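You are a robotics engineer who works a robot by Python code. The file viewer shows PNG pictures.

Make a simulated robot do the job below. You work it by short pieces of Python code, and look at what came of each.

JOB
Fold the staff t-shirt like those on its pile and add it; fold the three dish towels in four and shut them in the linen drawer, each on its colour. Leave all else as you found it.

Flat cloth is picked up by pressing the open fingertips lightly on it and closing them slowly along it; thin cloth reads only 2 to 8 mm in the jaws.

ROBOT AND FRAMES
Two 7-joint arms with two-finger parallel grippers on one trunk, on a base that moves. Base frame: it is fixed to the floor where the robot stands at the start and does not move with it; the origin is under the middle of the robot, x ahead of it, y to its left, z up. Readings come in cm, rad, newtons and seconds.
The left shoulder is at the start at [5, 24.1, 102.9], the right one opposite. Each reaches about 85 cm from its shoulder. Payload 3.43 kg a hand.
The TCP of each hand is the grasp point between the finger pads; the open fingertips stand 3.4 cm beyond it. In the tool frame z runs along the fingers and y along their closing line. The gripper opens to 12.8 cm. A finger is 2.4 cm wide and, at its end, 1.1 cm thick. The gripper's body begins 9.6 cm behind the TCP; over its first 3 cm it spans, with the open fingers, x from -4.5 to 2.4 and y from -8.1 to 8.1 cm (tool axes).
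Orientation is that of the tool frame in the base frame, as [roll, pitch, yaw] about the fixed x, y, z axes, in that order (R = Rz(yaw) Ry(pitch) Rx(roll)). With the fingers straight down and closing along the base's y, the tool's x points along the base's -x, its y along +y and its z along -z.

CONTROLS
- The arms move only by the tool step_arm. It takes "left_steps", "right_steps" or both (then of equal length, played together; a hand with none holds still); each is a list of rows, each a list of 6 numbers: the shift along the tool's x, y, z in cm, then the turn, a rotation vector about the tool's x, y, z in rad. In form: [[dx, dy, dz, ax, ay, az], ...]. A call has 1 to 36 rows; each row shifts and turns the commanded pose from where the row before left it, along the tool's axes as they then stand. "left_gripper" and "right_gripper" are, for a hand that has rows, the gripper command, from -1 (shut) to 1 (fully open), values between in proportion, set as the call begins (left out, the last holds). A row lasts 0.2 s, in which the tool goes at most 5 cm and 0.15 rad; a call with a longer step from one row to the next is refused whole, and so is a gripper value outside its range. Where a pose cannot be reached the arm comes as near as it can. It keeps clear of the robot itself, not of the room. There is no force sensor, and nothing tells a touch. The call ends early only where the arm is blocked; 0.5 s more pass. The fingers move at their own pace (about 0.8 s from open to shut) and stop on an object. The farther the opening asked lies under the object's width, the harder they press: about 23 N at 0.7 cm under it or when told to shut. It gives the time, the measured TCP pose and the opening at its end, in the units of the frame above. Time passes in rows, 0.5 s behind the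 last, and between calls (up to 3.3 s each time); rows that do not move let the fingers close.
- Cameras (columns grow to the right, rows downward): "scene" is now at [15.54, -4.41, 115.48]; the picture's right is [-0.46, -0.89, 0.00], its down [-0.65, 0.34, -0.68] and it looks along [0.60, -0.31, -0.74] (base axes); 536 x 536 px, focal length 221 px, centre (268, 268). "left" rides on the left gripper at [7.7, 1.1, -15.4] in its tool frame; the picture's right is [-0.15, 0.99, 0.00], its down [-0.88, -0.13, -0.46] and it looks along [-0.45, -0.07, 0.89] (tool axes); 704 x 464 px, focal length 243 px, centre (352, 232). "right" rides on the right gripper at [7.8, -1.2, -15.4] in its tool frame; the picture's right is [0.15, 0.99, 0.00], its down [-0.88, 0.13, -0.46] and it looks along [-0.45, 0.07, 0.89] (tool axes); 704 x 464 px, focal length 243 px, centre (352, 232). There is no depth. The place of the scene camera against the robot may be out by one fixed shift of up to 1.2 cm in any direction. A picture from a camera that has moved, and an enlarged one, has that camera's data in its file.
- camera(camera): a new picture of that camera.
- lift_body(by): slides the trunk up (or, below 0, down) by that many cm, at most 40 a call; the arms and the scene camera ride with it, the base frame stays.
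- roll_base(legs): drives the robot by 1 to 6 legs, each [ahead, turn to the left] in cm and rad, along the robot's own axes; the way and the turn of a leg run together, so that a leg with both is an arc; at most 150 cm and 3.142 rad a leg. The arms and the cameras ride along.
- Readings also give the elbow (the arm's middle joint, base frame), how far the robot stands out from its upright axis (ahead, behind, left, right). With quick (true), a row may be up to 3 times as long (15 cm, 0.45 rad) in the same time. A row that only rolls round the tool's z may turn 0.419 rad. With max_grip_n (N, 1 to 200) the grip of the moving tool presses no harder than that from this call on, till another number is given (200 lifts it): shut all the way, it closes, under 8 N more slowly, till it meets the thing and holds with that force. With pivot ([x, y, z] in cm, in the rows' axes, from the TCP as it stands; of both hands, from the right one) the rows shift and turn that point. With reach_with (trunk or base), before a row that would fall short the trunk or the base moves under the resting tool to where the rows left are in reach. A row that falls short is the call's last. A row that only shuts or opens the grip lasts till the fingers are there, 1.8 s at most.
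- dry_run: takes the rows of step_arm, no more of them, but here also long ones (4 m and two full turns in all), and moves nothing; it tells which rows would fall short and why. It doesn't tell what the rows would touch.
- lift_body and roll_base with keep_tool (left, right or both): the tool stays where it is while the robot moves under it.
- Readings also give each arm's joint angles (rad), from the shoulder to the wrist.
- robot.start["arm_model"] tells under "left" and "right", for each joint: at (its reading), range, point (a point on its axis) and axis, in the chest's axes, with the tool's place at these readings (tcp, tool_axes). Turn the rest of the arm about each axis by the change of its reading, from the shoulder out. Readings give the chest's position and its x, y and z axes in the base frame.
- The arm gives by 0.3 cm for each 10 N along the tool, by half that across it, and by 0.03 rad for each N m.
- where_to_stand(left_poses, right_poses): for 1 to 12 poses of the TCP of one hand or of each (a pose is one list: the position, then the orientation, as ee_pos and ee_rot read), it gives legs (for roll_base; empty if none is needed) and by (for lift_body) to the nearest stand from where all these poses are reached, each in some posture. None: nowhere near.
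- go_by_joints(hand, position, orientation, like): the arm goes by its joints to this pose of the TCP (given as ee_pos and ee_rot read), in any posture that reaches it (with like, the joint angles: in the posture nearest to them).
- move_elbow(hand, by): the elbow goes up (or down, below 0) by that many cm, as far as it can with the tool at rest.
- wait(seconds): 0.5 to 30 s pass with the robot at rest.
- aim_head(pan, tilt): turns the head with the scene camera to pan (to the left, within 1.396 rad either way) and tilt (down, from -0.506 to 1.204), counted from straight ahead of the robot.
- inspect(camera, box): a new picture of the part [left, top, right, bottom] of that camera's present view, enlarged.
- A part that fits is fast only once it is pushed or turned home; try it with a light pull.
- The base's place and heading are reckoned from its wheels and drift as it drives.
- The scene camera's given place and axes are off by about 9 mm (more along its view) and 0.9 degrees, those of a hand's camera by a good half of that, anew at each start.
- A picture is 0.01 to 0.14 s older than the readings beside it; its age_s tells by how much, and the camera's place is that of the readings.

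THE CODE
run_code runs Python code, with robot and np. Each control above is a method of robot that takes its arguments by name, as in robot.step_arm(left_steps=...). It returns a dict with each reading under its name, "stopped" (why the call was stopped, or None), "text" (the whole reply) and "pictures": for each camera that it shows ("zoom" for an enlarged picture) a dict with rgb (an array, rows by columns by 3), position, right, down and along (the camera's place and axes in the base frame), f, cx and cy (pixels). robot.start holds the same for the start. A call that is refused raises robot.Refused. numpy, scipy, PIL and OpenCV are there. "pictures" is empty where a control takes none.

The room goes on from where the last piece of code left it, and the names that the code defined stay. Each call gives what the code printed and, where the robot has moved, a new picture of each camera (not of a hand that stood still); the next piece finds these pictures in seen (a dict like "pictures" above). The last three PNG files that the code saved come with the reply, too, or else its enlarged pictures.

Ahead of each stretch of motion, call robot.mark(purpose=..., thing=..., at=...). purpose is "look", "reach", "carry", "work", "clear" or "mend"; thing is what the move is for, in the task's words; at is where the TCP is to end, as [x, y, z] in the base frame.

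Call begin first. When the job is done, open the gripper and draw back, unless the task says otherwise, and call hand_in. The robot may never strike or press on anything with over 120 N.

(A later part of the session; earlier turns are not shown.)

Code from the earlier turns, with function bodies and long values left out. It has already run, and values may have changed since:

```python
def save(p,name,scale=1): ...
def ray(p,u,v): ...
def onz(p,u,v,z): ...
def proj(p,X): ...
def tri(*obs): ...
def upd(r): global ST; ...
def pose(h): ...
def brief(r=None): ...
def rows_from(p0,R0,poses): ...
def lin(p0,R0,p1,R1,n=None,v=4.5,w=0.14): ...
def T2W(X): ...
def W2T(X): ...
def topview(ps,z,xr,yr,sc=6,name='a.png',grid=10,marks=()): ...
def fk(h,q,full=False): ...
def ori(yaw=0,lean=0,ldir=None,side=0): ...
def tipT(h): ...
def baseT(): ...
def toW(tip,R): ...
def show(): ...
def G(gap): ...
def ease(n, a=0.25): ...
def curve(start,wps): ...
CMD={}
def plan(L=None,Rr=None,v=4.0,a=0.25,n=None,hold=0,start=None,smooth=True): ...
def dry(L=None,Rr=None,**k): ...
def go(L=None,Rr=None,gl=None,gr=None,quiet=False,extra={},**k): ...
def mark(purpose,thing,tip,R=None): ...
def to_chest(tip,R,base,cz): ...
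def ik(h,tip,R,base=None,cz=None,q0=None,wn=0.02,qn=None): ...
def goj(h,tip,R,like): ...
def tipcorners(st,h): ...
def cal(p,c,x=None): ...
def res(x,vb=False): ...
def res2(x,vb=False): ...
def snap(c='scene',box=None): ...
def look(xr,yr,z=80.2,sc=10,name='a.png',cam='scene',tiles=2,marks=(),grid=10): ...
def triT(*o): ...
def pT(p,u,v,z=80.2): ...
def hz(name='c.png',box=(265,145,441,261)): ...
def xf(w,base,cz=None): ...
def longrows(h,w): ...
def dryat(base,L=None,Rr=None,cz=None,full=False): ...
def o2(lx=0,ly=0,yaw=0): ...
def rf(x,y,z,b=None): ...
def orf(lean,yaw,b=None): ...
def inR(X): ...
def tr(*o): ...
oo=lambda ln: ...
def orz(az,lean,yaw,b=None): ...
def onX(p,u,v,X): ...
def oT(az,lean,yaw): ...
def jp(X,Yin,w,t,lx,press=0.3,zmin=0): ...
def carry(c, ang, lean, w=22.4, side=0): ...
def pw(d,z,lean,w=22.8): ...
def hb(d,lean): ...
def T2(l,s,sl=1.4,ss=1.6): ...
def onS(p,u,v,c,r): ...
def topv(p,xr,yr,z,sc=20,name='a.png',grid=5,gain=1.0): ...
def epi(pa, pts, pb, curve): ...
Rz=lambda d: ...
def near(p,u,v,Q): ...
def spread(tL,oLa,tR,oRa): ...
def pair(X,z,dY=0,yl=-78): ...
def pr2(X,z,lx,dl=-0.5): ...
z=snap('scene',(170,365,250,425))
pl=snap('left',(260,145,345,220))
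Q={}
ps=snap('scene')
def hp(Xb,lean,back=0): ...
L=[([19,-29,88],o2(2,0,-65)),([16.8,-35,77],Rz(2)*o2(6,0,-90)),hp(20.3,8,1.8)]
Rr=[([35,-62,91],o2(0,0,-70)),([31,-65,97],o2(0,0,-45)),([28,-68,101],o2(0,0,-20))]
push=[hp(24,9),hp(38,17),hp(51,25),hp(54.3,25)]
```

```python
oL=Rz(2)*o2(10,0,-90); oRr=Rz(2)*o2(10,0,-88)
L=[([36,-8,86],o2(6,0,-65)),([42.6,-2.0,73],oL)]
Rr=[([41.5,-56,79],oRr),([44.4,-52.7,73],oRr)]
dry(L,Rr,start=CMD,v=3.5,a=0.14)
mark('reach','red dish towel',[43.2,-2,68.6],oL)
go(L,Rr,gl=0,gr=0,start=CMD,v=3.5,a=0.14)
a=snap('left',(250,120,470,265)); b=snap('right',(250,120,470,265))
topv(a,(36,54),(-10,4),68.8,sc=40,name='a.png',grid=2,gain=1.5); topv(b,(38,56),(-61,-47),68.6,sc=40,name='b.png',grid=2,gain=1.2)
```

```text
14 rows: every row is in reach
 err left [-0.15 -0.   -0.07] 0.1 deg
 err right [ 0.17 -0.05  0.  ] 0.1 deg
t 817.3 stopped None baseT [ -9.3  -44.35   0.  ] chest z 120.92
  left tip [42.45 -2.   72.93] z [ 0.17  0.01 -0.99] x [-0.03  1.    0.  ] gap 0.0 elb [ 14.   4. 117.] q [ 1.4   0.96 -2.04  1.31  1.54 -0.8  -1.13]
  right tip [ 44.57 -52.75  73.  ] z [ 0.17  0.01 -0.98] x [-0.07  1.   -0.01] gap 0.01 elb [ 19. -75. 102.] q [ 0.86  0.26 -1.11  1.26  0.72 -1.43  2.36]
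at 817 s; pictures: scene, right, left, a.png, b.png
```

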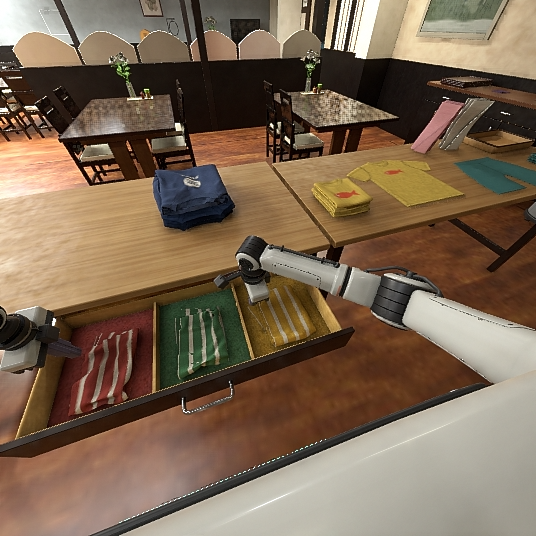

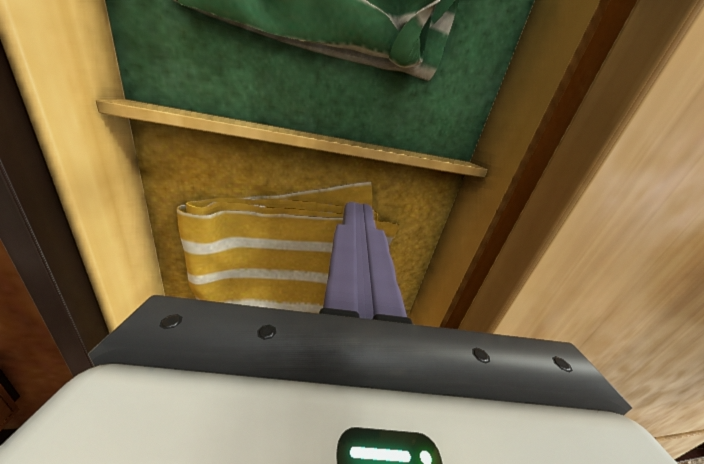

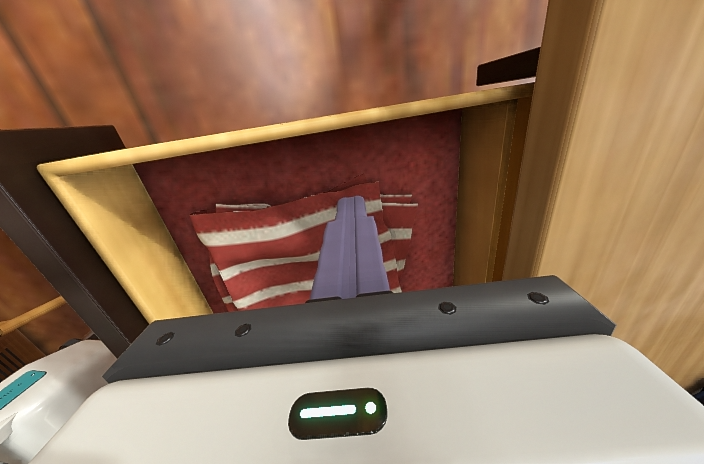

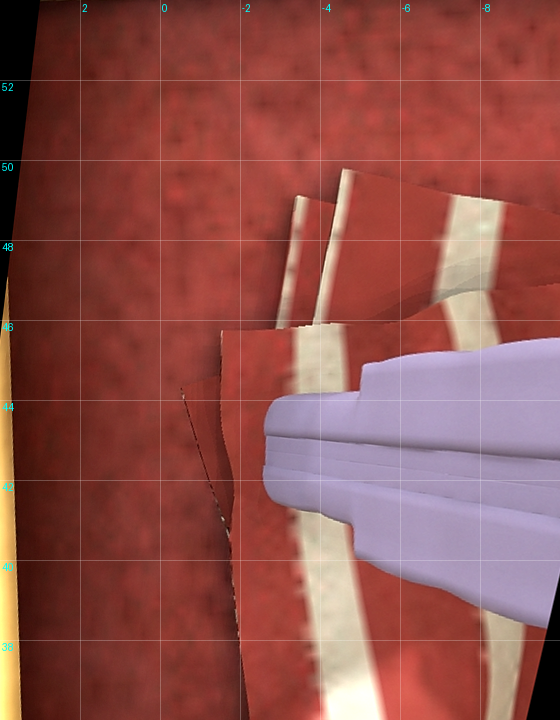

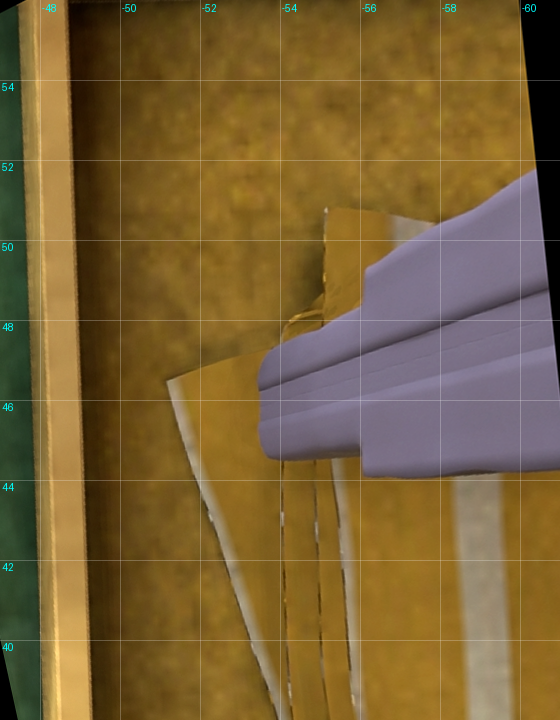

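```python
import inspect as _i
print(tipT('left'), tipT('right'))
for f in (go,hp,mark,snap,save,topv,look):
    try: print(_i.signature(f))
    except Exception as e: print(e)
pL=snap('left',None) if False else robot.camera(camera='left')['pictures']['left']
pR=robot.camera(camera='right')['pictures']['right']
pS=robot.camera(camera='scene')['pictures']['scene']
save(pL,'a.png',1.5);save(pR,'b.png',1.5);save(pS,'c.png',1.8)
```

```text
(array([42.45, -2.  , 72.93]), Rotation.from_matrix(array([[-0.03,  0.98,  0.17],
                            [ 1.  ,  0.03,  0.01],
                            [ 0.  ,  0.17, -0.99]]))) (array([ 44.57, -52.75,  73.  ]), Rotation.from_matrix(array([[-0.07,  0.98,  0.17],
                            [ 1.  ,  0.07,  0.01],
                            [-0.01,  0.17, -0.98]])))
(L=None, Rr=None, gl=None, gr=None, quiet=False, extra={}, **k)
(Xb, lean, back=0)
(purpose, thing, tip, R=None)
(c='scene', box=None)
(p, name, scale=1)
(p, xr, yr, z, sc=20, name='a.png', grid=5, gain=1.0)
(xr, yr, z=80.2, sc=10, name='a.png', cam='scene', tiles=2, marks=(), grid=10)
at 817 s; pictures: a.png, b.png, c.png
```

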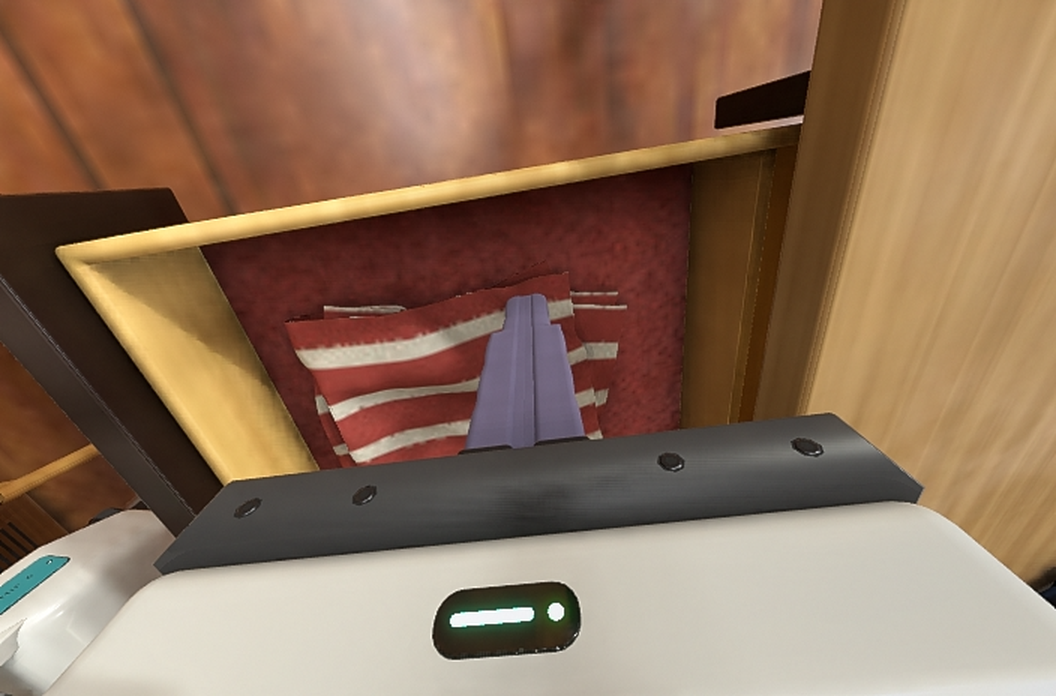

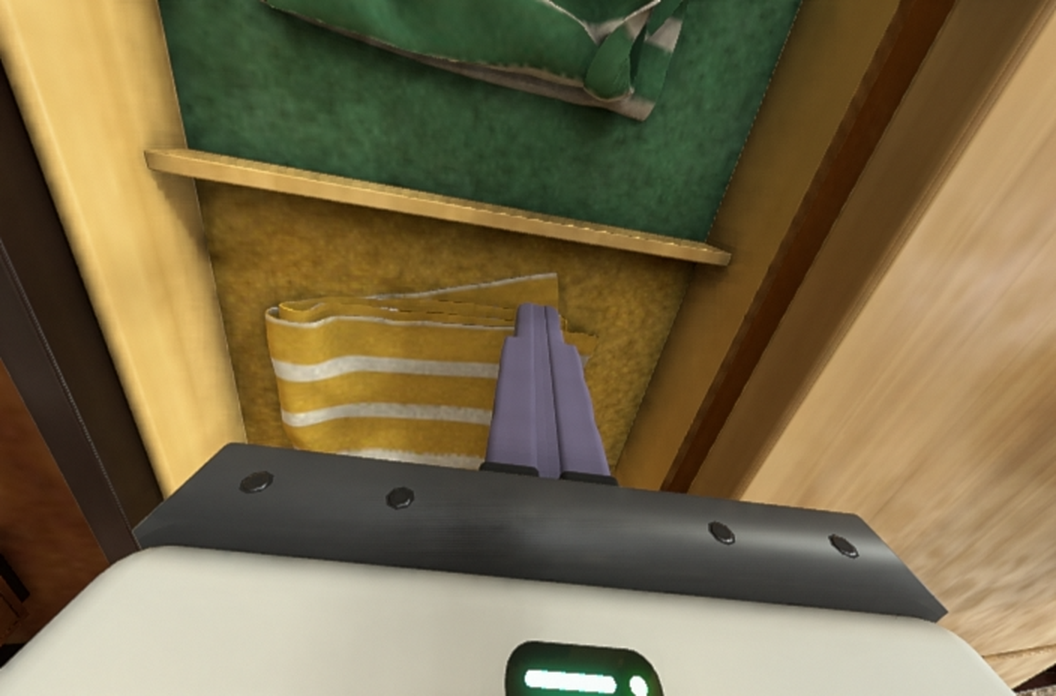

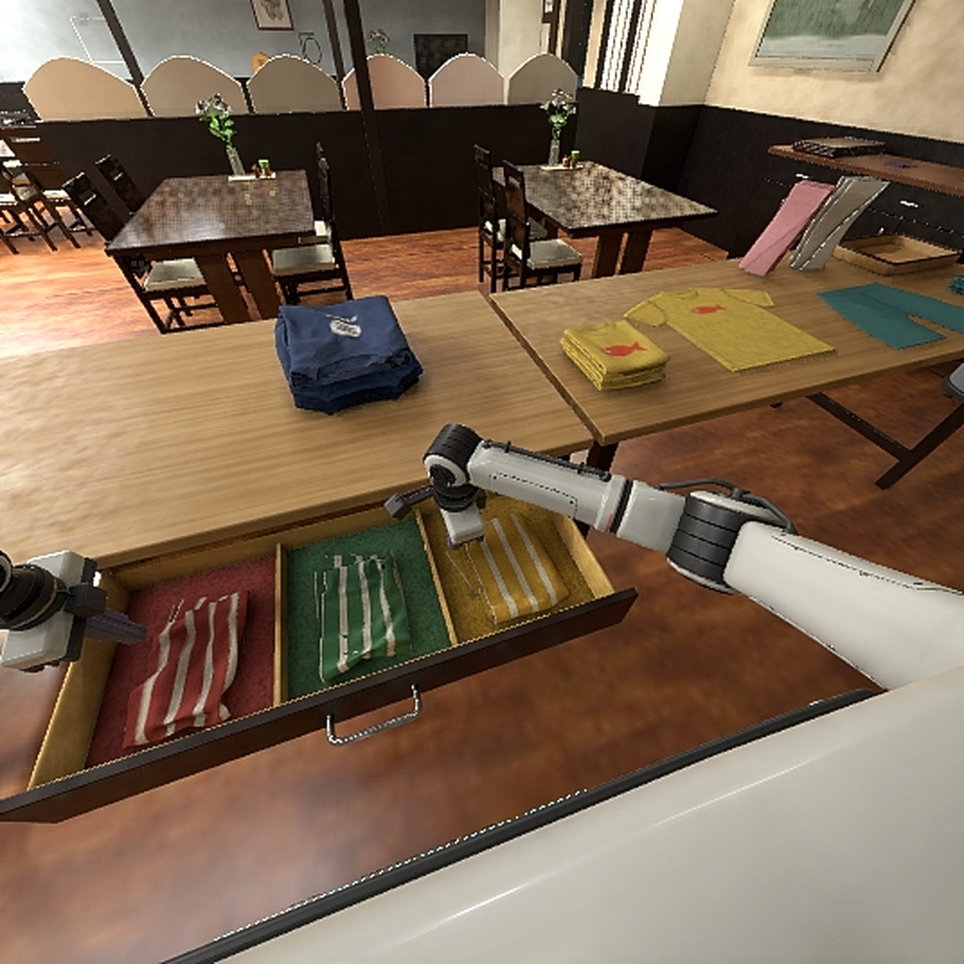

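```python
mark('work','red and yellow dish towels: even the corners',[43.0,-1.8,69.3],oL)
r=go([([43.0,-1.8,69.3],oL)],[([45.0,-52.6,69.3],oRr)],v=8,start=CMD)
print(tipT('left')[0],tipT('right')[0])
print(CMD['left'][0],CMD['right'][0])
```

```text
err left [-0.05 -0.07 -0.13] 0.2 deg
 err right [ 0.27 -0.21  0.17] 0.0 deg
t 818.0 stopped None baseT [ -9.3  -44.35   0.  ] chest z 120.93
  left tip [42.95 -1.87 69.17] z [ 0.17  0.01 -0.99] x [-0.04  1.    0.  ] gap 0.0 elb [ 15.   3. 114.] q [ 1.3   0.89 -2.01  1.18  1.58 -0.74 -1.19]
  right tip [ 45.27 -52.81  69.47] z [ 0.17  0.01 -0.98] x [-0.07  1.   -0.01] gap 0.01 elb [ 19. -73. 101.] q [ 0.83  0.21 -1.12  1.12  0.7  -1.33  2.31]
[42.95 -1.87 69.17] [ 45.27 -52.81  69.47]
[43.  -1.8 69.3] [ 45.  -52.6  69.3]
at 818 s; pictures: scene, right, left
```

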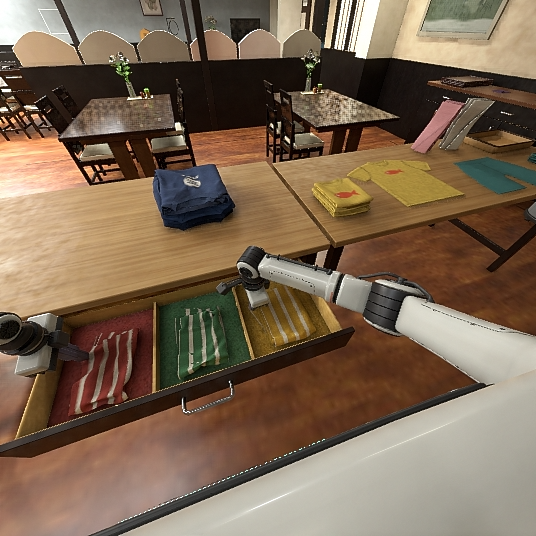

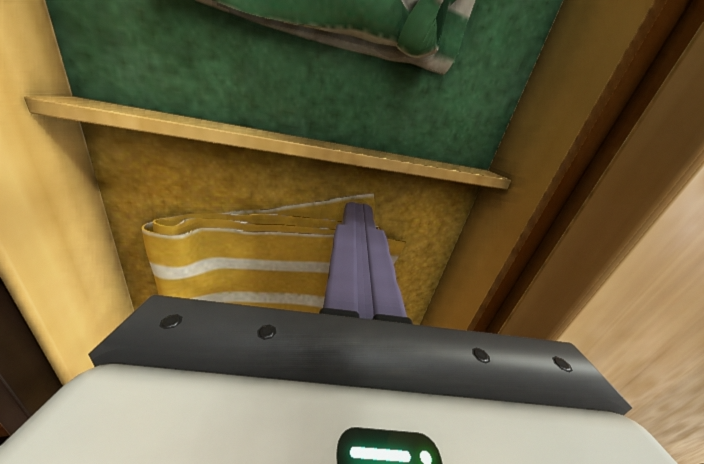

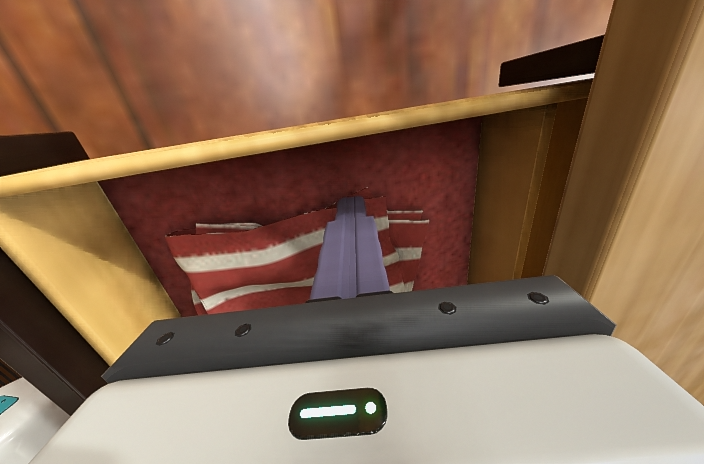

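```python
zL=snap('left',[270,140,470,272]); zR=snap('right',[270,140,470,272])
save(zL,'a.png',1.3); save(zR,'b.png',1.3)
pL2=seen['left']; pR2=seen['right']
print('red top corner',triT((pL,568/1.5,272/1.5),(pL2,385,196)))
print('red inner',triT((pL,627/1.5,306/1.5),(pL2,429,221)))
print('yellow corner',triT((pR,557/1.5,274/1.5),(pR2,374,195)))
```

```text
red top corner (array([46.6 , -1.49, 66.58]), [0.1, 0.1])
red inner (array([50.55, -4.35, 67.79]), [0.1, 0.1])
yellow corner (array([ 46.75, -50.84,  69.32]), [0.05, 0.05])
at 818 s; pictures: a.png, b.png
```

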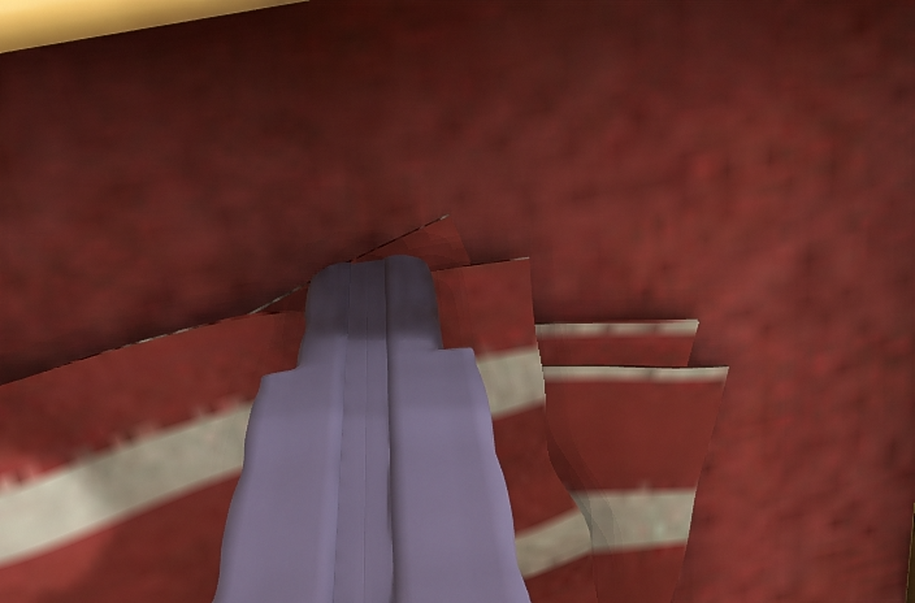

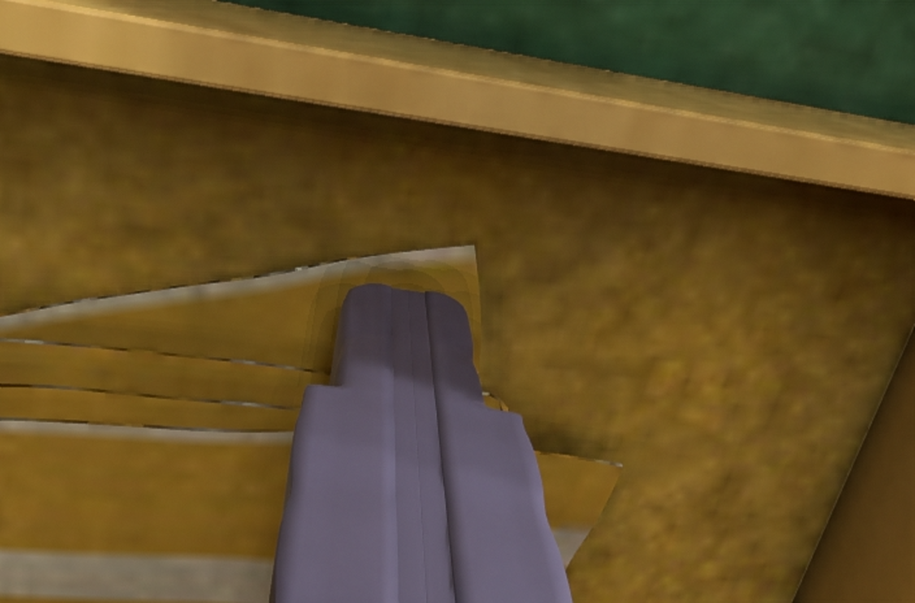

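```python
r=go([([43.0,-1.7,68.6],oL)],[([44.9,-52.4,68.8],oRr)],v=5,start=CMD)
zL=snap('left',[270,140,470,272]); zR=snap('right',[270,140,470,272])
save(zL,'a.png',1.3); save(zR,'b.png',1.3)
```

```text
err left [-0.1  -0.05  0.02] 0.3 deg
 err right [ 0.15 -0.12  0.14] 0.1 deg
t 818.6 stopped None baseT [ -9.3  -44.35   0.  ] chest z 120.75
  left tip [42.9  -1.75 68.62] z [ 0.17  0.01 -0.99] x [-0.03  1.    0.  ] gap 0.0 elb [ 15.   3. 114.] q [ 1.3   0.87 -2.05  1.16  1.61 -0.71 -1.19]
  right tip [ 45.05 -52.52  68.94] z [ 0.17  0.01 -0.98] x [-0.07  1.   -0.01] gap 0.01 elb [ 19. -73. 101.] q [ 0.84  0.21 -1.16  1.11  0.71 -1.31  2.33]
at 819 s; pictures: scene, right, left, a.png, b.png
```

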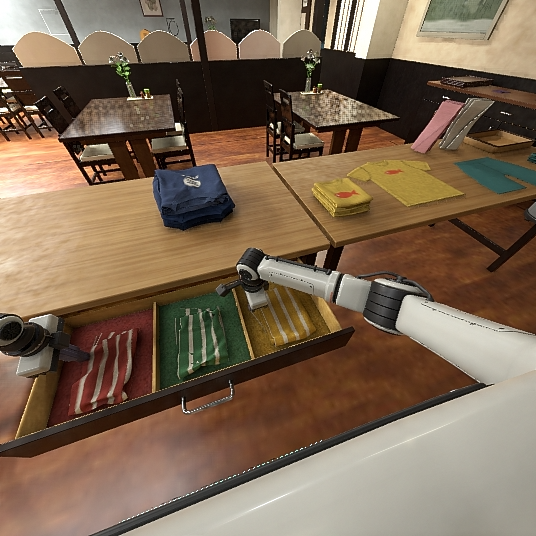

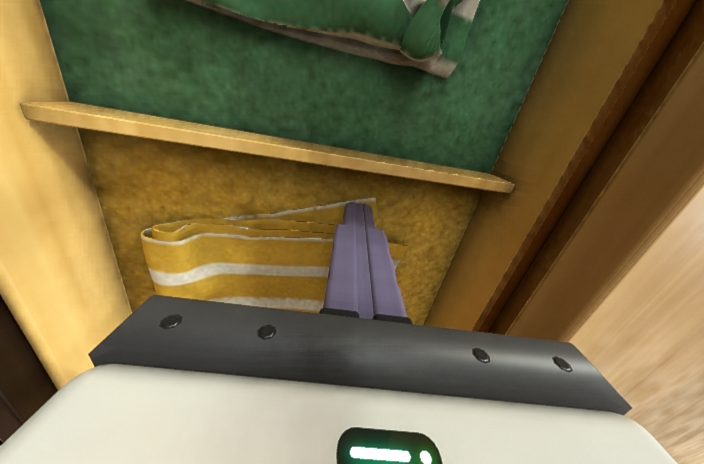

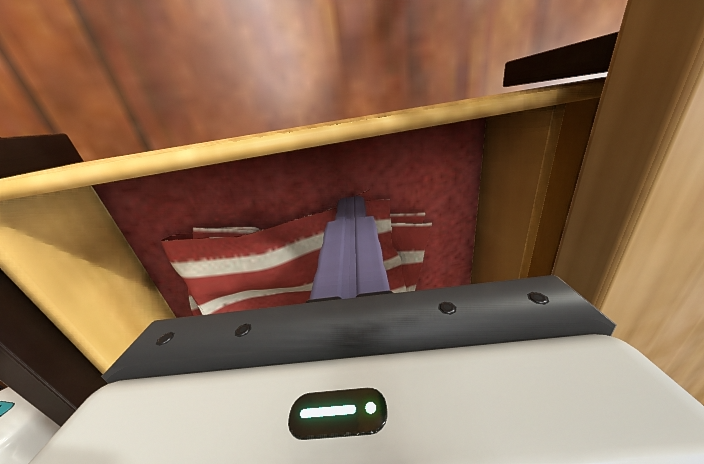

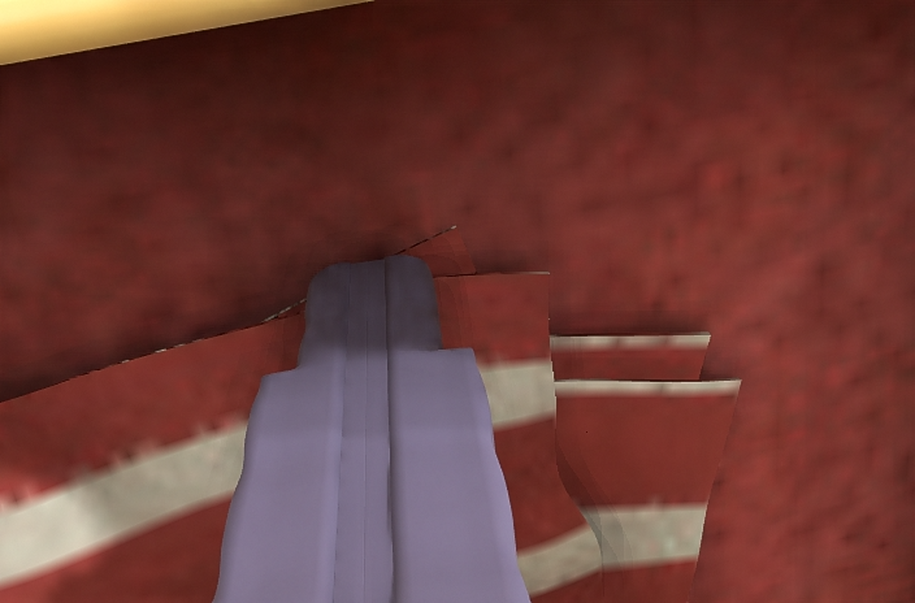

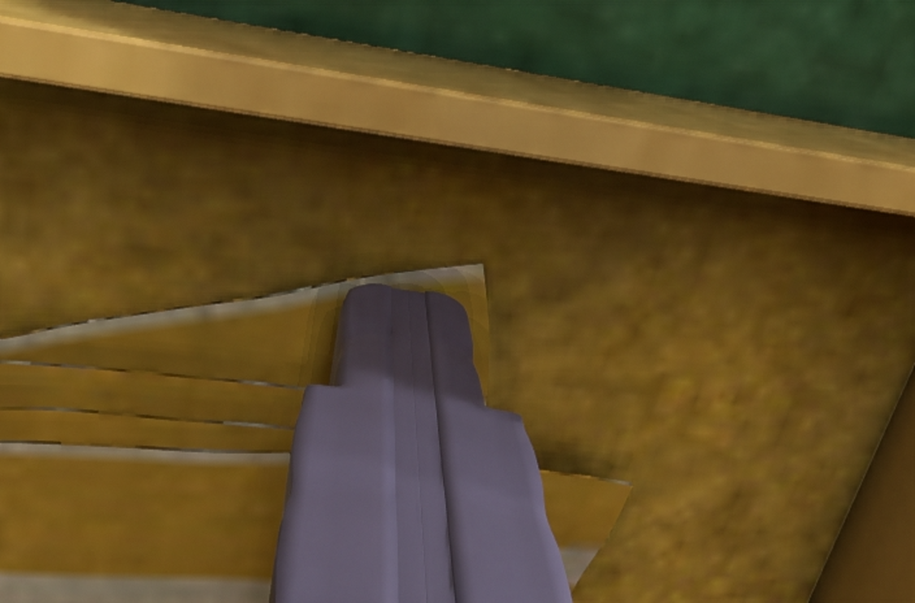

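```python
r=go([([43.0,-1.8,68.1],oL)],[([44.9,-52.4,68.1],oRr)],v=5,start=CMD)
zL=snap('left',[270,140,470,272]); zR=snap('right',[270,140,470,272])
save(zL,'a.png',1.3); save(zR,'b.png',1.3)
```

```text
err left [0.07 0.05 0.28] 0.1 deg
 err right [ 0.26 -0.05  0.15] 0.0 deg
t 819.2 stopped None baseT [ -9.3  -44.35   0.  ] chest z 120.76
  left tip [43.07 -1.75 68.38] z [ 0.17  0.01 -0.98] x [-0.04  1.    0.  ] gap 0.0 elb [ 15.   2. 114.] q [ 1.29  0.87 -2.05  1.14  1.62 -0.71 -1.2 ]
  right tip [ 45.16 -52.45  68.25] z [ 0.17  0.01 -0.98] x [-0.07  1.   -0.01] gap 0.01 elb [ 19. -73. 101.] q [ 0.83  0.2  -1.16  1.09  0.71 -1.29  2.32]
at 819 s; pictures: scene, right, a.png, b.png
```

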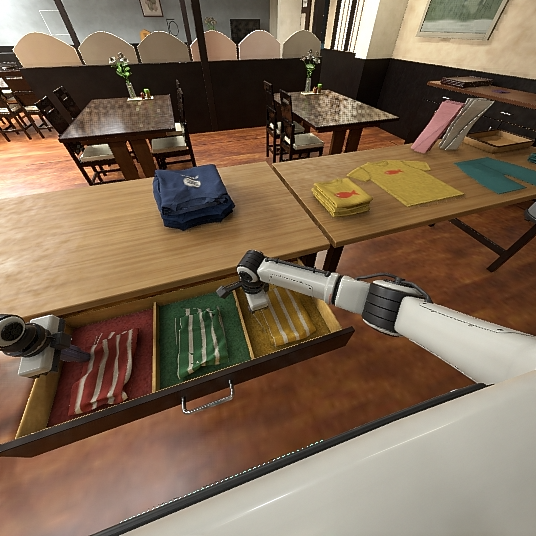

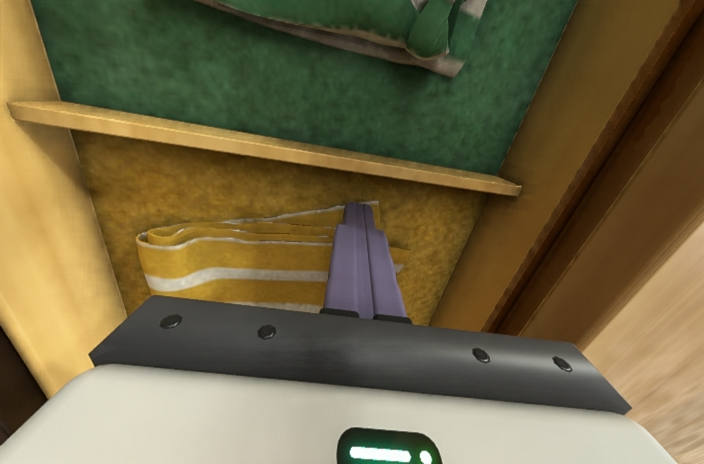

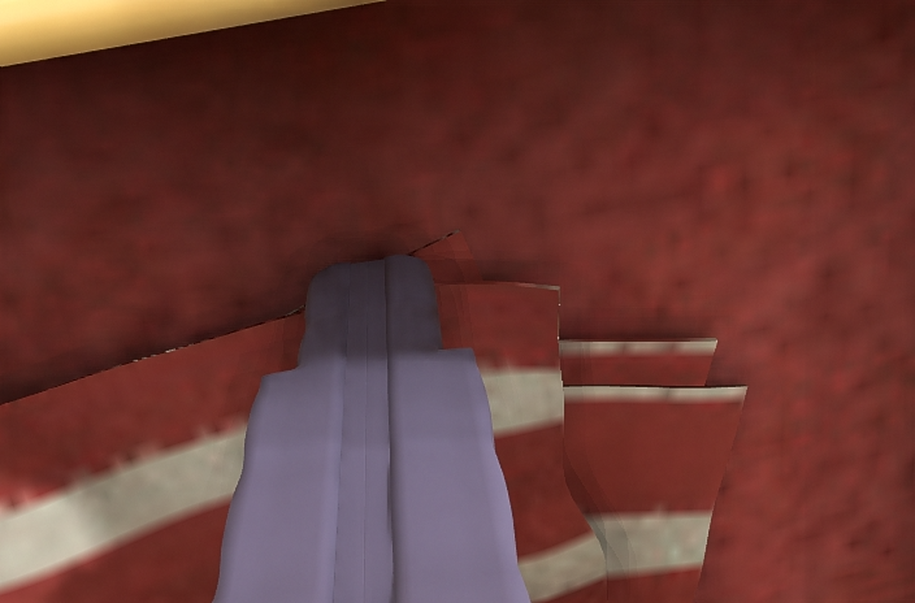

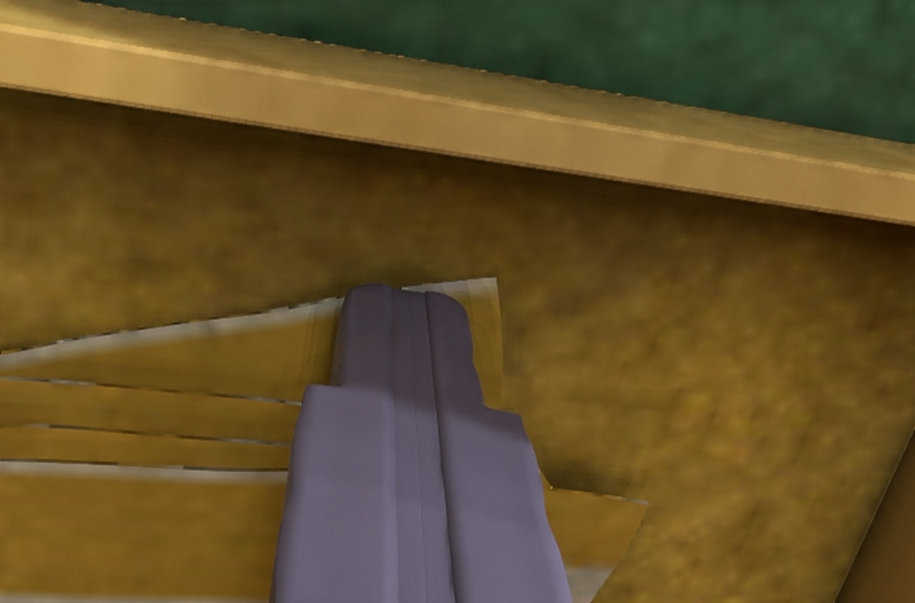

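```python
mark('work','red and yellow dish towels: even the corners',[45.8,-2.6,68.2],oL)
r=go([([43.1,-1.8,68.2],oL),([45.8,-2.6,68.2],oL)],[([45.0,-52.4,67.85],oRr),([47.9,-53.3,67.85],oRr)],v=4,start=CMD)
zL=snap('left',[230,120,510,305]); zR=snap('right',[230,120,510,305])
save(zL,'a.png',1.3); save(zR,'b.png',1.3)
```

```text
err left [-0.17 -0.16  0.16] 0.2 deg
 err right [ 0.08 -0.03  0.25] 0.2 deg
t 819.8 stopped None baseT [ -9.3  -44.35   0.  ] chest z 120.73
  left tip [45.63 -2.76 68.36] z [ 0.17  0.01 -0.99] x [-0.04  1.    0.  ] gap 0.0 elb [ 17.   0. 113.] q [ 1.26  0.77 -2.    1.    1.68 -0.75 -1.28]
  right tip [ 47.98 -53.33  68.1 ] z [ 0.17  0.01 -0.98] x [-0.07  1.   -0.  ] gap 0.01 elb [ 20. -71. 102.] q [ 0.88  0.14 -1.13  0.9   0.74 -1.24  2.21]
at 820 s; pictures: scene, right, left, a.png, b.png
```

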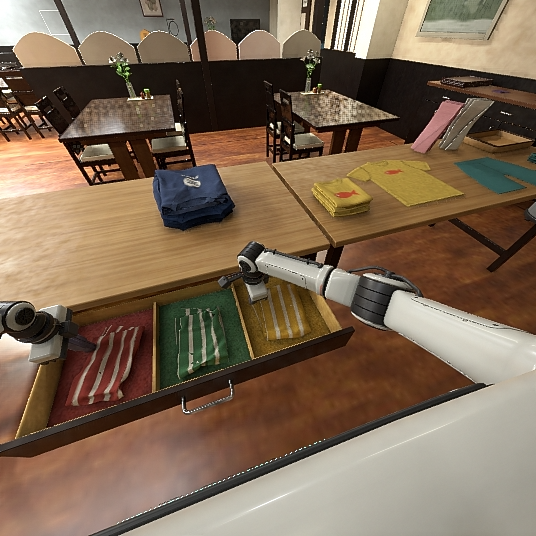

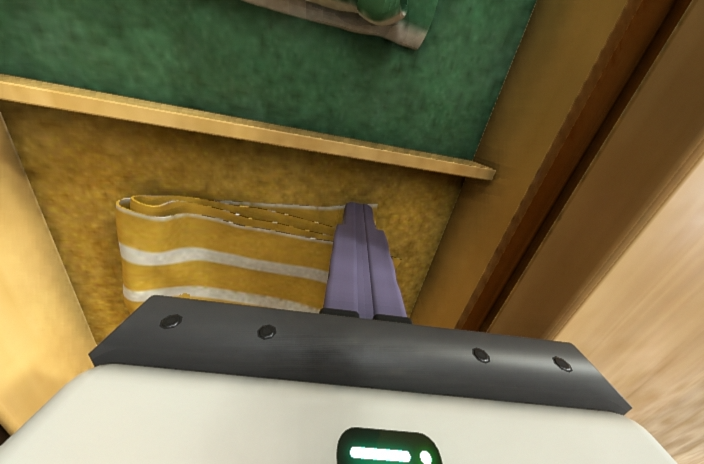

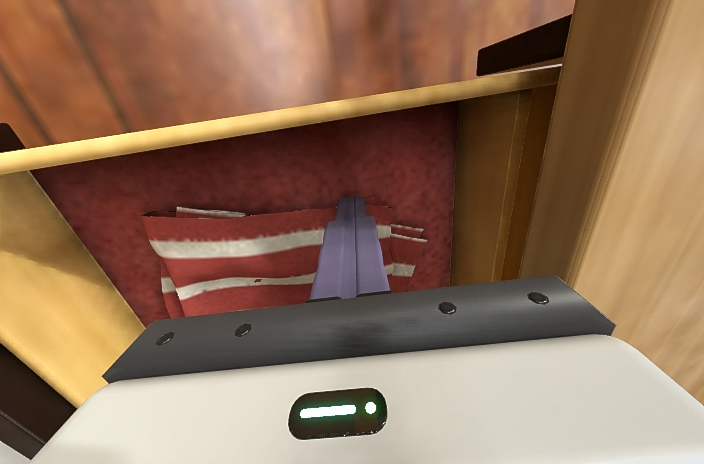

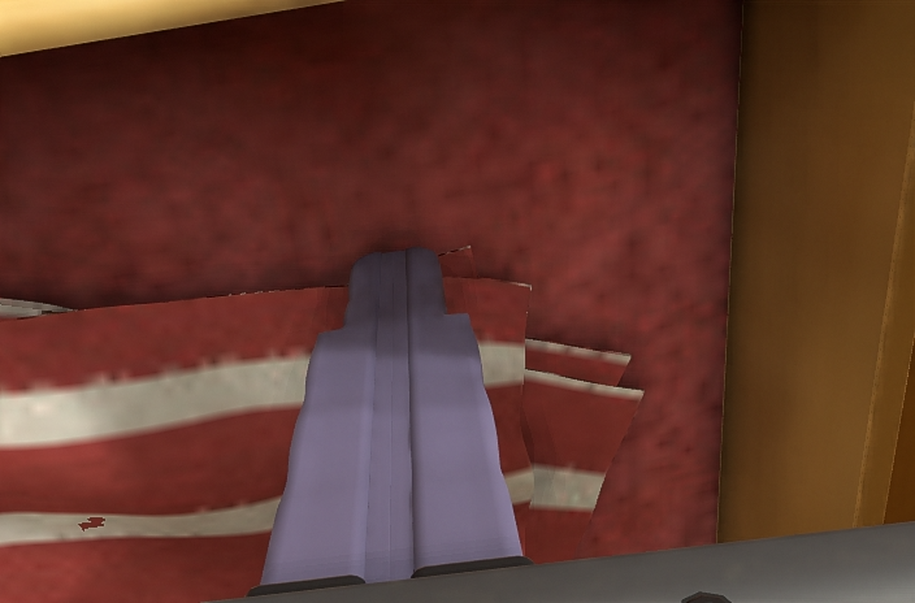

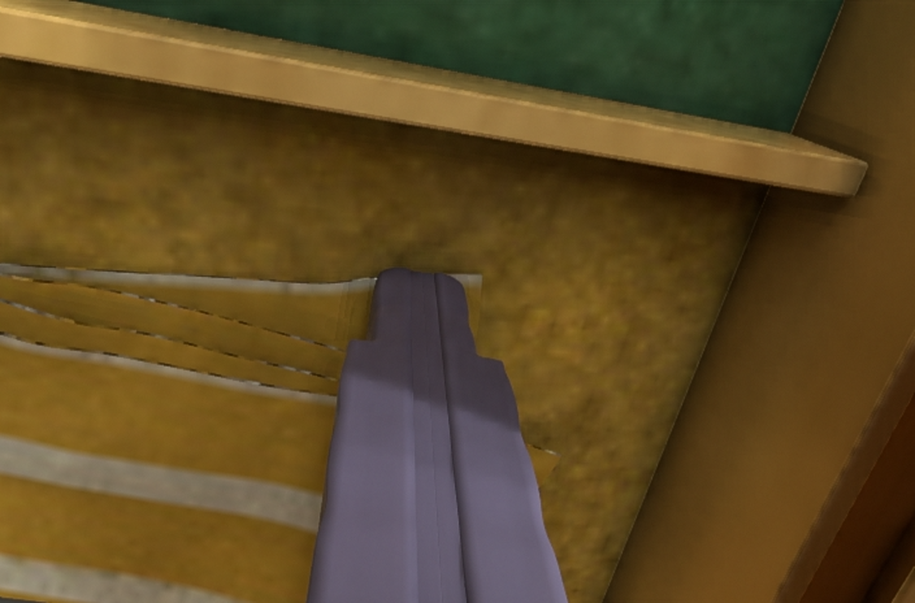

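```python
for nm,(u,v) in dict(bot=(470,246),top=(531,286),i1=(631,355),i2=(643,391)).items():
    print('red',nm,pT(zL,u/1.3,v/1.3,68.4))
for nm,(u,v) in dict(bot=(482,274),i1=(557,454)).items():
    print('yel',nm,pT(zR,u/1.3,v/1.3,68.3))
look((15,65),(-85,10),z=68.6,sc=12,grid=5)
```

```text
red bot [47.48 -1.89 68.4 ]
red top [49.02 -3.23 68.4 ]
red i1 [51.81 -5.79 68.4 ]
red i2 [52.19 -7.01 68.4 ]
yel bot [ 49.58 -52.23  68.3 ]
yel i1 [ 53.27 -57.18  68.3 ]
at 820 s; pictures: a.png
```

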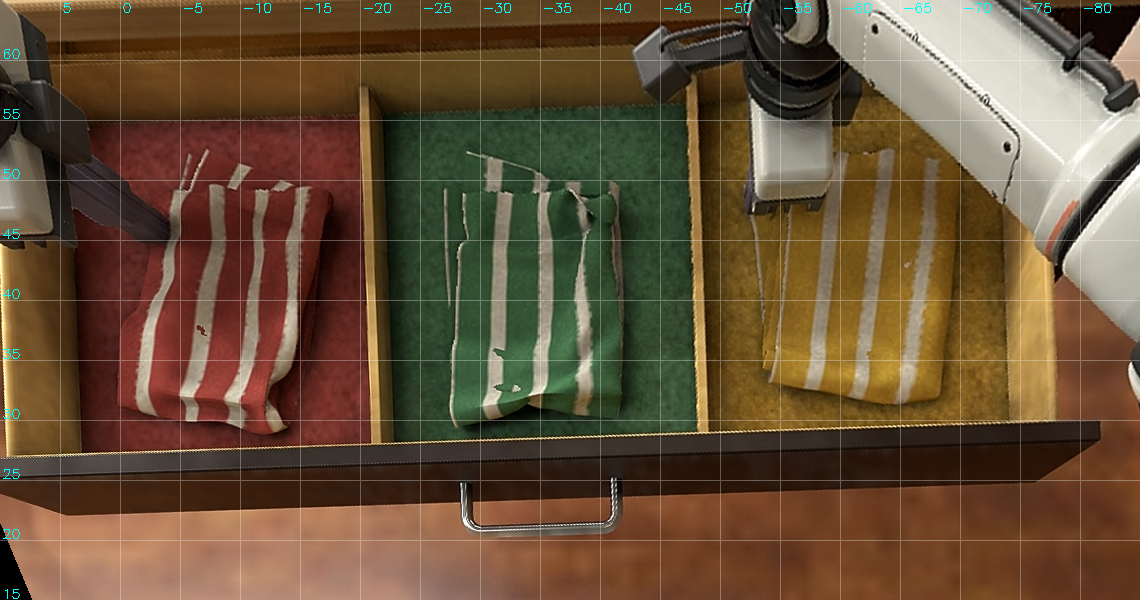

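```python
for yaw in (-125,-146,-158):
    R_=oT(180+yaw,8,yaw); print(np.round(R_.as_matrix(),2).T)
print(robot.start['arm_model']['left'])
Ls=[([45.8,-2.8,71],oL),([48.5,-4.6,73.5],oT(34,8,-146)),([49.2,-5,68.2],oT(34,8,-146)),([50.5,-6,68.2],oT(23,8,-157))]
Rs=[([47.9,-53.3,71],oRr),([49.5,-54.5,73.5],oT(40,8,-140)),([50.8,-55.3,68.2],oT(40,8,-140)),([51.5,-56,68.2],oT(30,8,-150))]
print(dry(Ls,Rs,start=CMD))
```

```text
[[-0.35  0.94  0.08]
 [ 0.94  0.34  0.11]
 [ 0.08  0.11 -0.99]]
[[ 0.37  0.92  0.12]
 [ 0.92 -0.38  0.08]
 [ 0.12  0.08 -0.99]]
[[ 0.71  0.69  0.13]
 [ 0.69 -0.72  0.05]
 [ 0.13  0.05 -0.99]]
{'at': [1.52332, 0.00471, -1.11492, 1.39696, 1.43536, -2.0101, 1.35228], 'range': [[-1.15192, 2.96706], [-0.40143, 2.56563], [-2.56563, 2.56563], [0.03491, 2.51327], [-2.86234, 2.86234], [-2.00713, 2.00713], [-3.00197, 3.00197]], 'point': [[5.0, 17.67, 0.0], [5.0, 24.11, 0.0], [14.29, 24.16, -0.44], [36.01, 22.46, -0.59], [39.87, 14.3, 3.24], [43.9, -3.72, 11.9], [43.9, -3.72, 6.4]], 'axis': [[0.0, -1.0, 0.0], [0.0475, 0.0, 0.9989], [-0.9989, -0.0046, 0.0475], [-0.0406, -0.4403, -0.897], [-0.1975, 0.8835, -0.4247], [-0.976, -0.2179, 0.0006], [0.0007, -0.0005, 1.0]], 'slides': [False, False, False, False, False, False, False], 'tcp': [43.88, -3.71, -11.7], 'tool_axes': [[-1.0, -0.0012, 0.0007], [-0.0012, 1.0, 0.0005], [-0.0007, 0.0005, -1.0]]}
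10 rows: every row is in reach
True
at 820 s; pictures: scene
```

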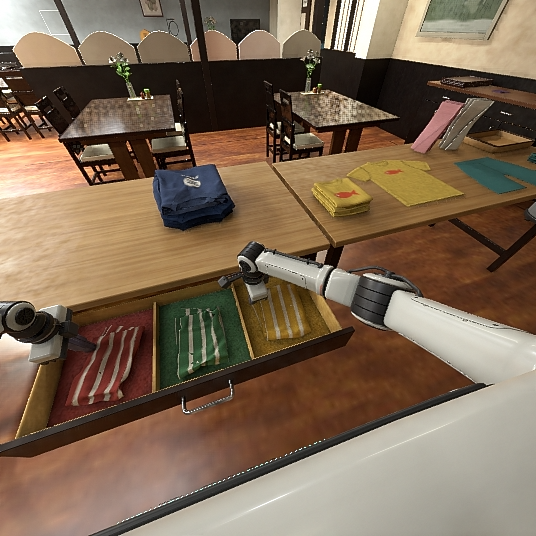

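```python
from scipy.spatial.transform import Rotation as Ro_
def oC(azy,lean):
    a=np.radians(azy); l=np.radians(lean)
    y=np.array([np.cos(a),np.sin(a),0]); xh=np.array([-np.sin(a),np.cos(a),0])
    z=np.sin(l)*xh+np.cos(l)*np.array([0,0,-1.]); x=np.cross(y,z)
    return Ro_.from_matrix(np.array([x,y,z]).T)
print(np.round(oC(0,0).as_matrix(),2),np.round(oC(-56,12).as_matrix().T,2))
Ls=[([45.8,-2.8,71],oL),([48.5,-4.6,73.5],oC(-56,12)),([49.2,-5,68.2],oC(-56,12)),([50.5,-6,68.2],oC(-67,12))]
Rs=[([47.9,-53.3,71],oRr),([49.5,-54.5,73.5],oC(-55,14)),([50.8,-55.3,68.2],oC(-55,14)),([51.5,-56,68.2],oC(-65,14))]
print(dry(Ls,Rs,start=CMD))
# table edge and drawer back
s=snap('scene',[0,230,350,460]); save(s,'a.png',1.5)
print(pT(seen['left'],566,10,80), pT(seen['left'],553,230,77) if 'left' in seen else '') if 'left' in seen else None
```

```text
[[ 0.  1.  0.]
 [ 1.  0.  0.]
 [ 0.  0. -1.]] [[ 0.81  0.55  0.21]
 [ 0.56 -0.83  0.  ]
 [ 0.17  0.12 -0.98]]
14 rows: every row is in reach
True
[50.42  6.82 80.  ] [55.61 -1.94 77.  ]
at 820 s; pictures: scene, a.png
```

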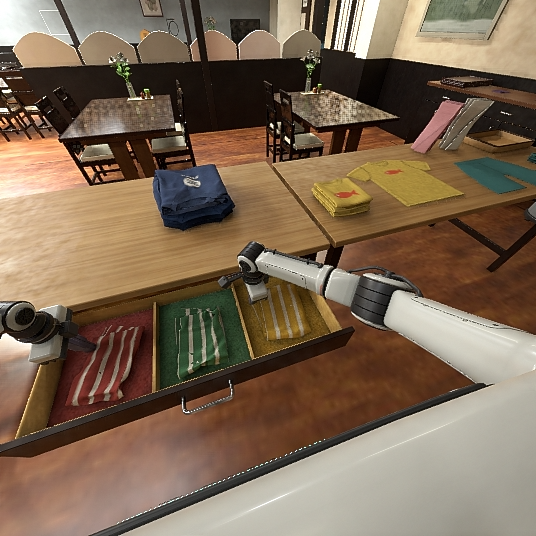

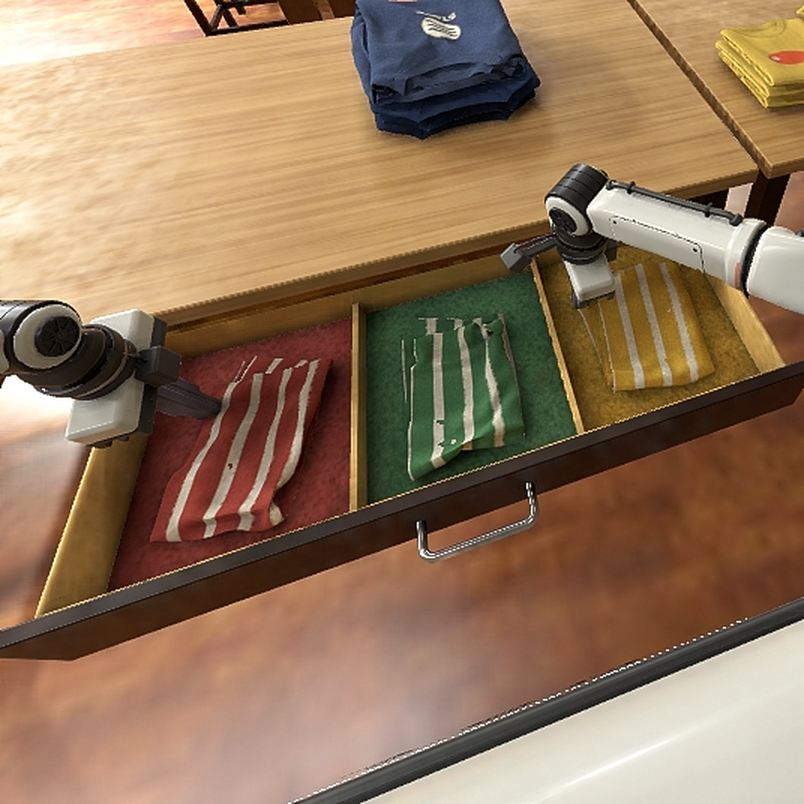

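```python
mark('reach','red and yellow dish towels: square the corners',[49.0,-4.8,71.5],oC(-56,12))
r=go([([45.7,-2.7,70.5],oL)],[([47.9,-53.3,70.5],oRr)],v=10,start=CMD,quiet=True)
r=go([([47.2,-3.6,72.5],oC(-28,12)),([49.0,-4.8,71.8],oC(-56,12))],[([49,-54,72.5],oC(-28,13)),([50.5,-55.0,71.8],oC(-55,14))],gl=6.8,gr=6.8,start=CMD)
zL=snap('left',[210,90,500,282]); zR=snap('right',[210,90,500,282])
save(zL,'a.png',1.3); save(zR,'b.png',1.3)
```

```text
err left [-0.16  0.01  0.03] 0.4 deg
 err right [ 0.2  -0.12 -0.02] 0.5 deg
t 822.9 stopped None baseT [ -9.3  -44.35   0.  ] chest z 120.72
  left tip [48.84 -4.79 71.83] z [ 0.17  0.11 -0.98] x [0.81 0.55 0.2 ] gap 6.76 elb [ 20.  -2. 115.] q [ 1.37  0.67 -2.05  1.    1.57 -0.86 -2.12]
  right tip [ 50.7  -55.12  71.78] z [ 0.2   0.14 -0.97] x [0.8  0.55 0.24] gap 6.73 elb [ 18. -72. 100.] q [ 0.79  0.16 -0.73  0.98  0.62 -1.32  3.02]
at 823 s; pictures: scene, right, left, a.png, b.png
```

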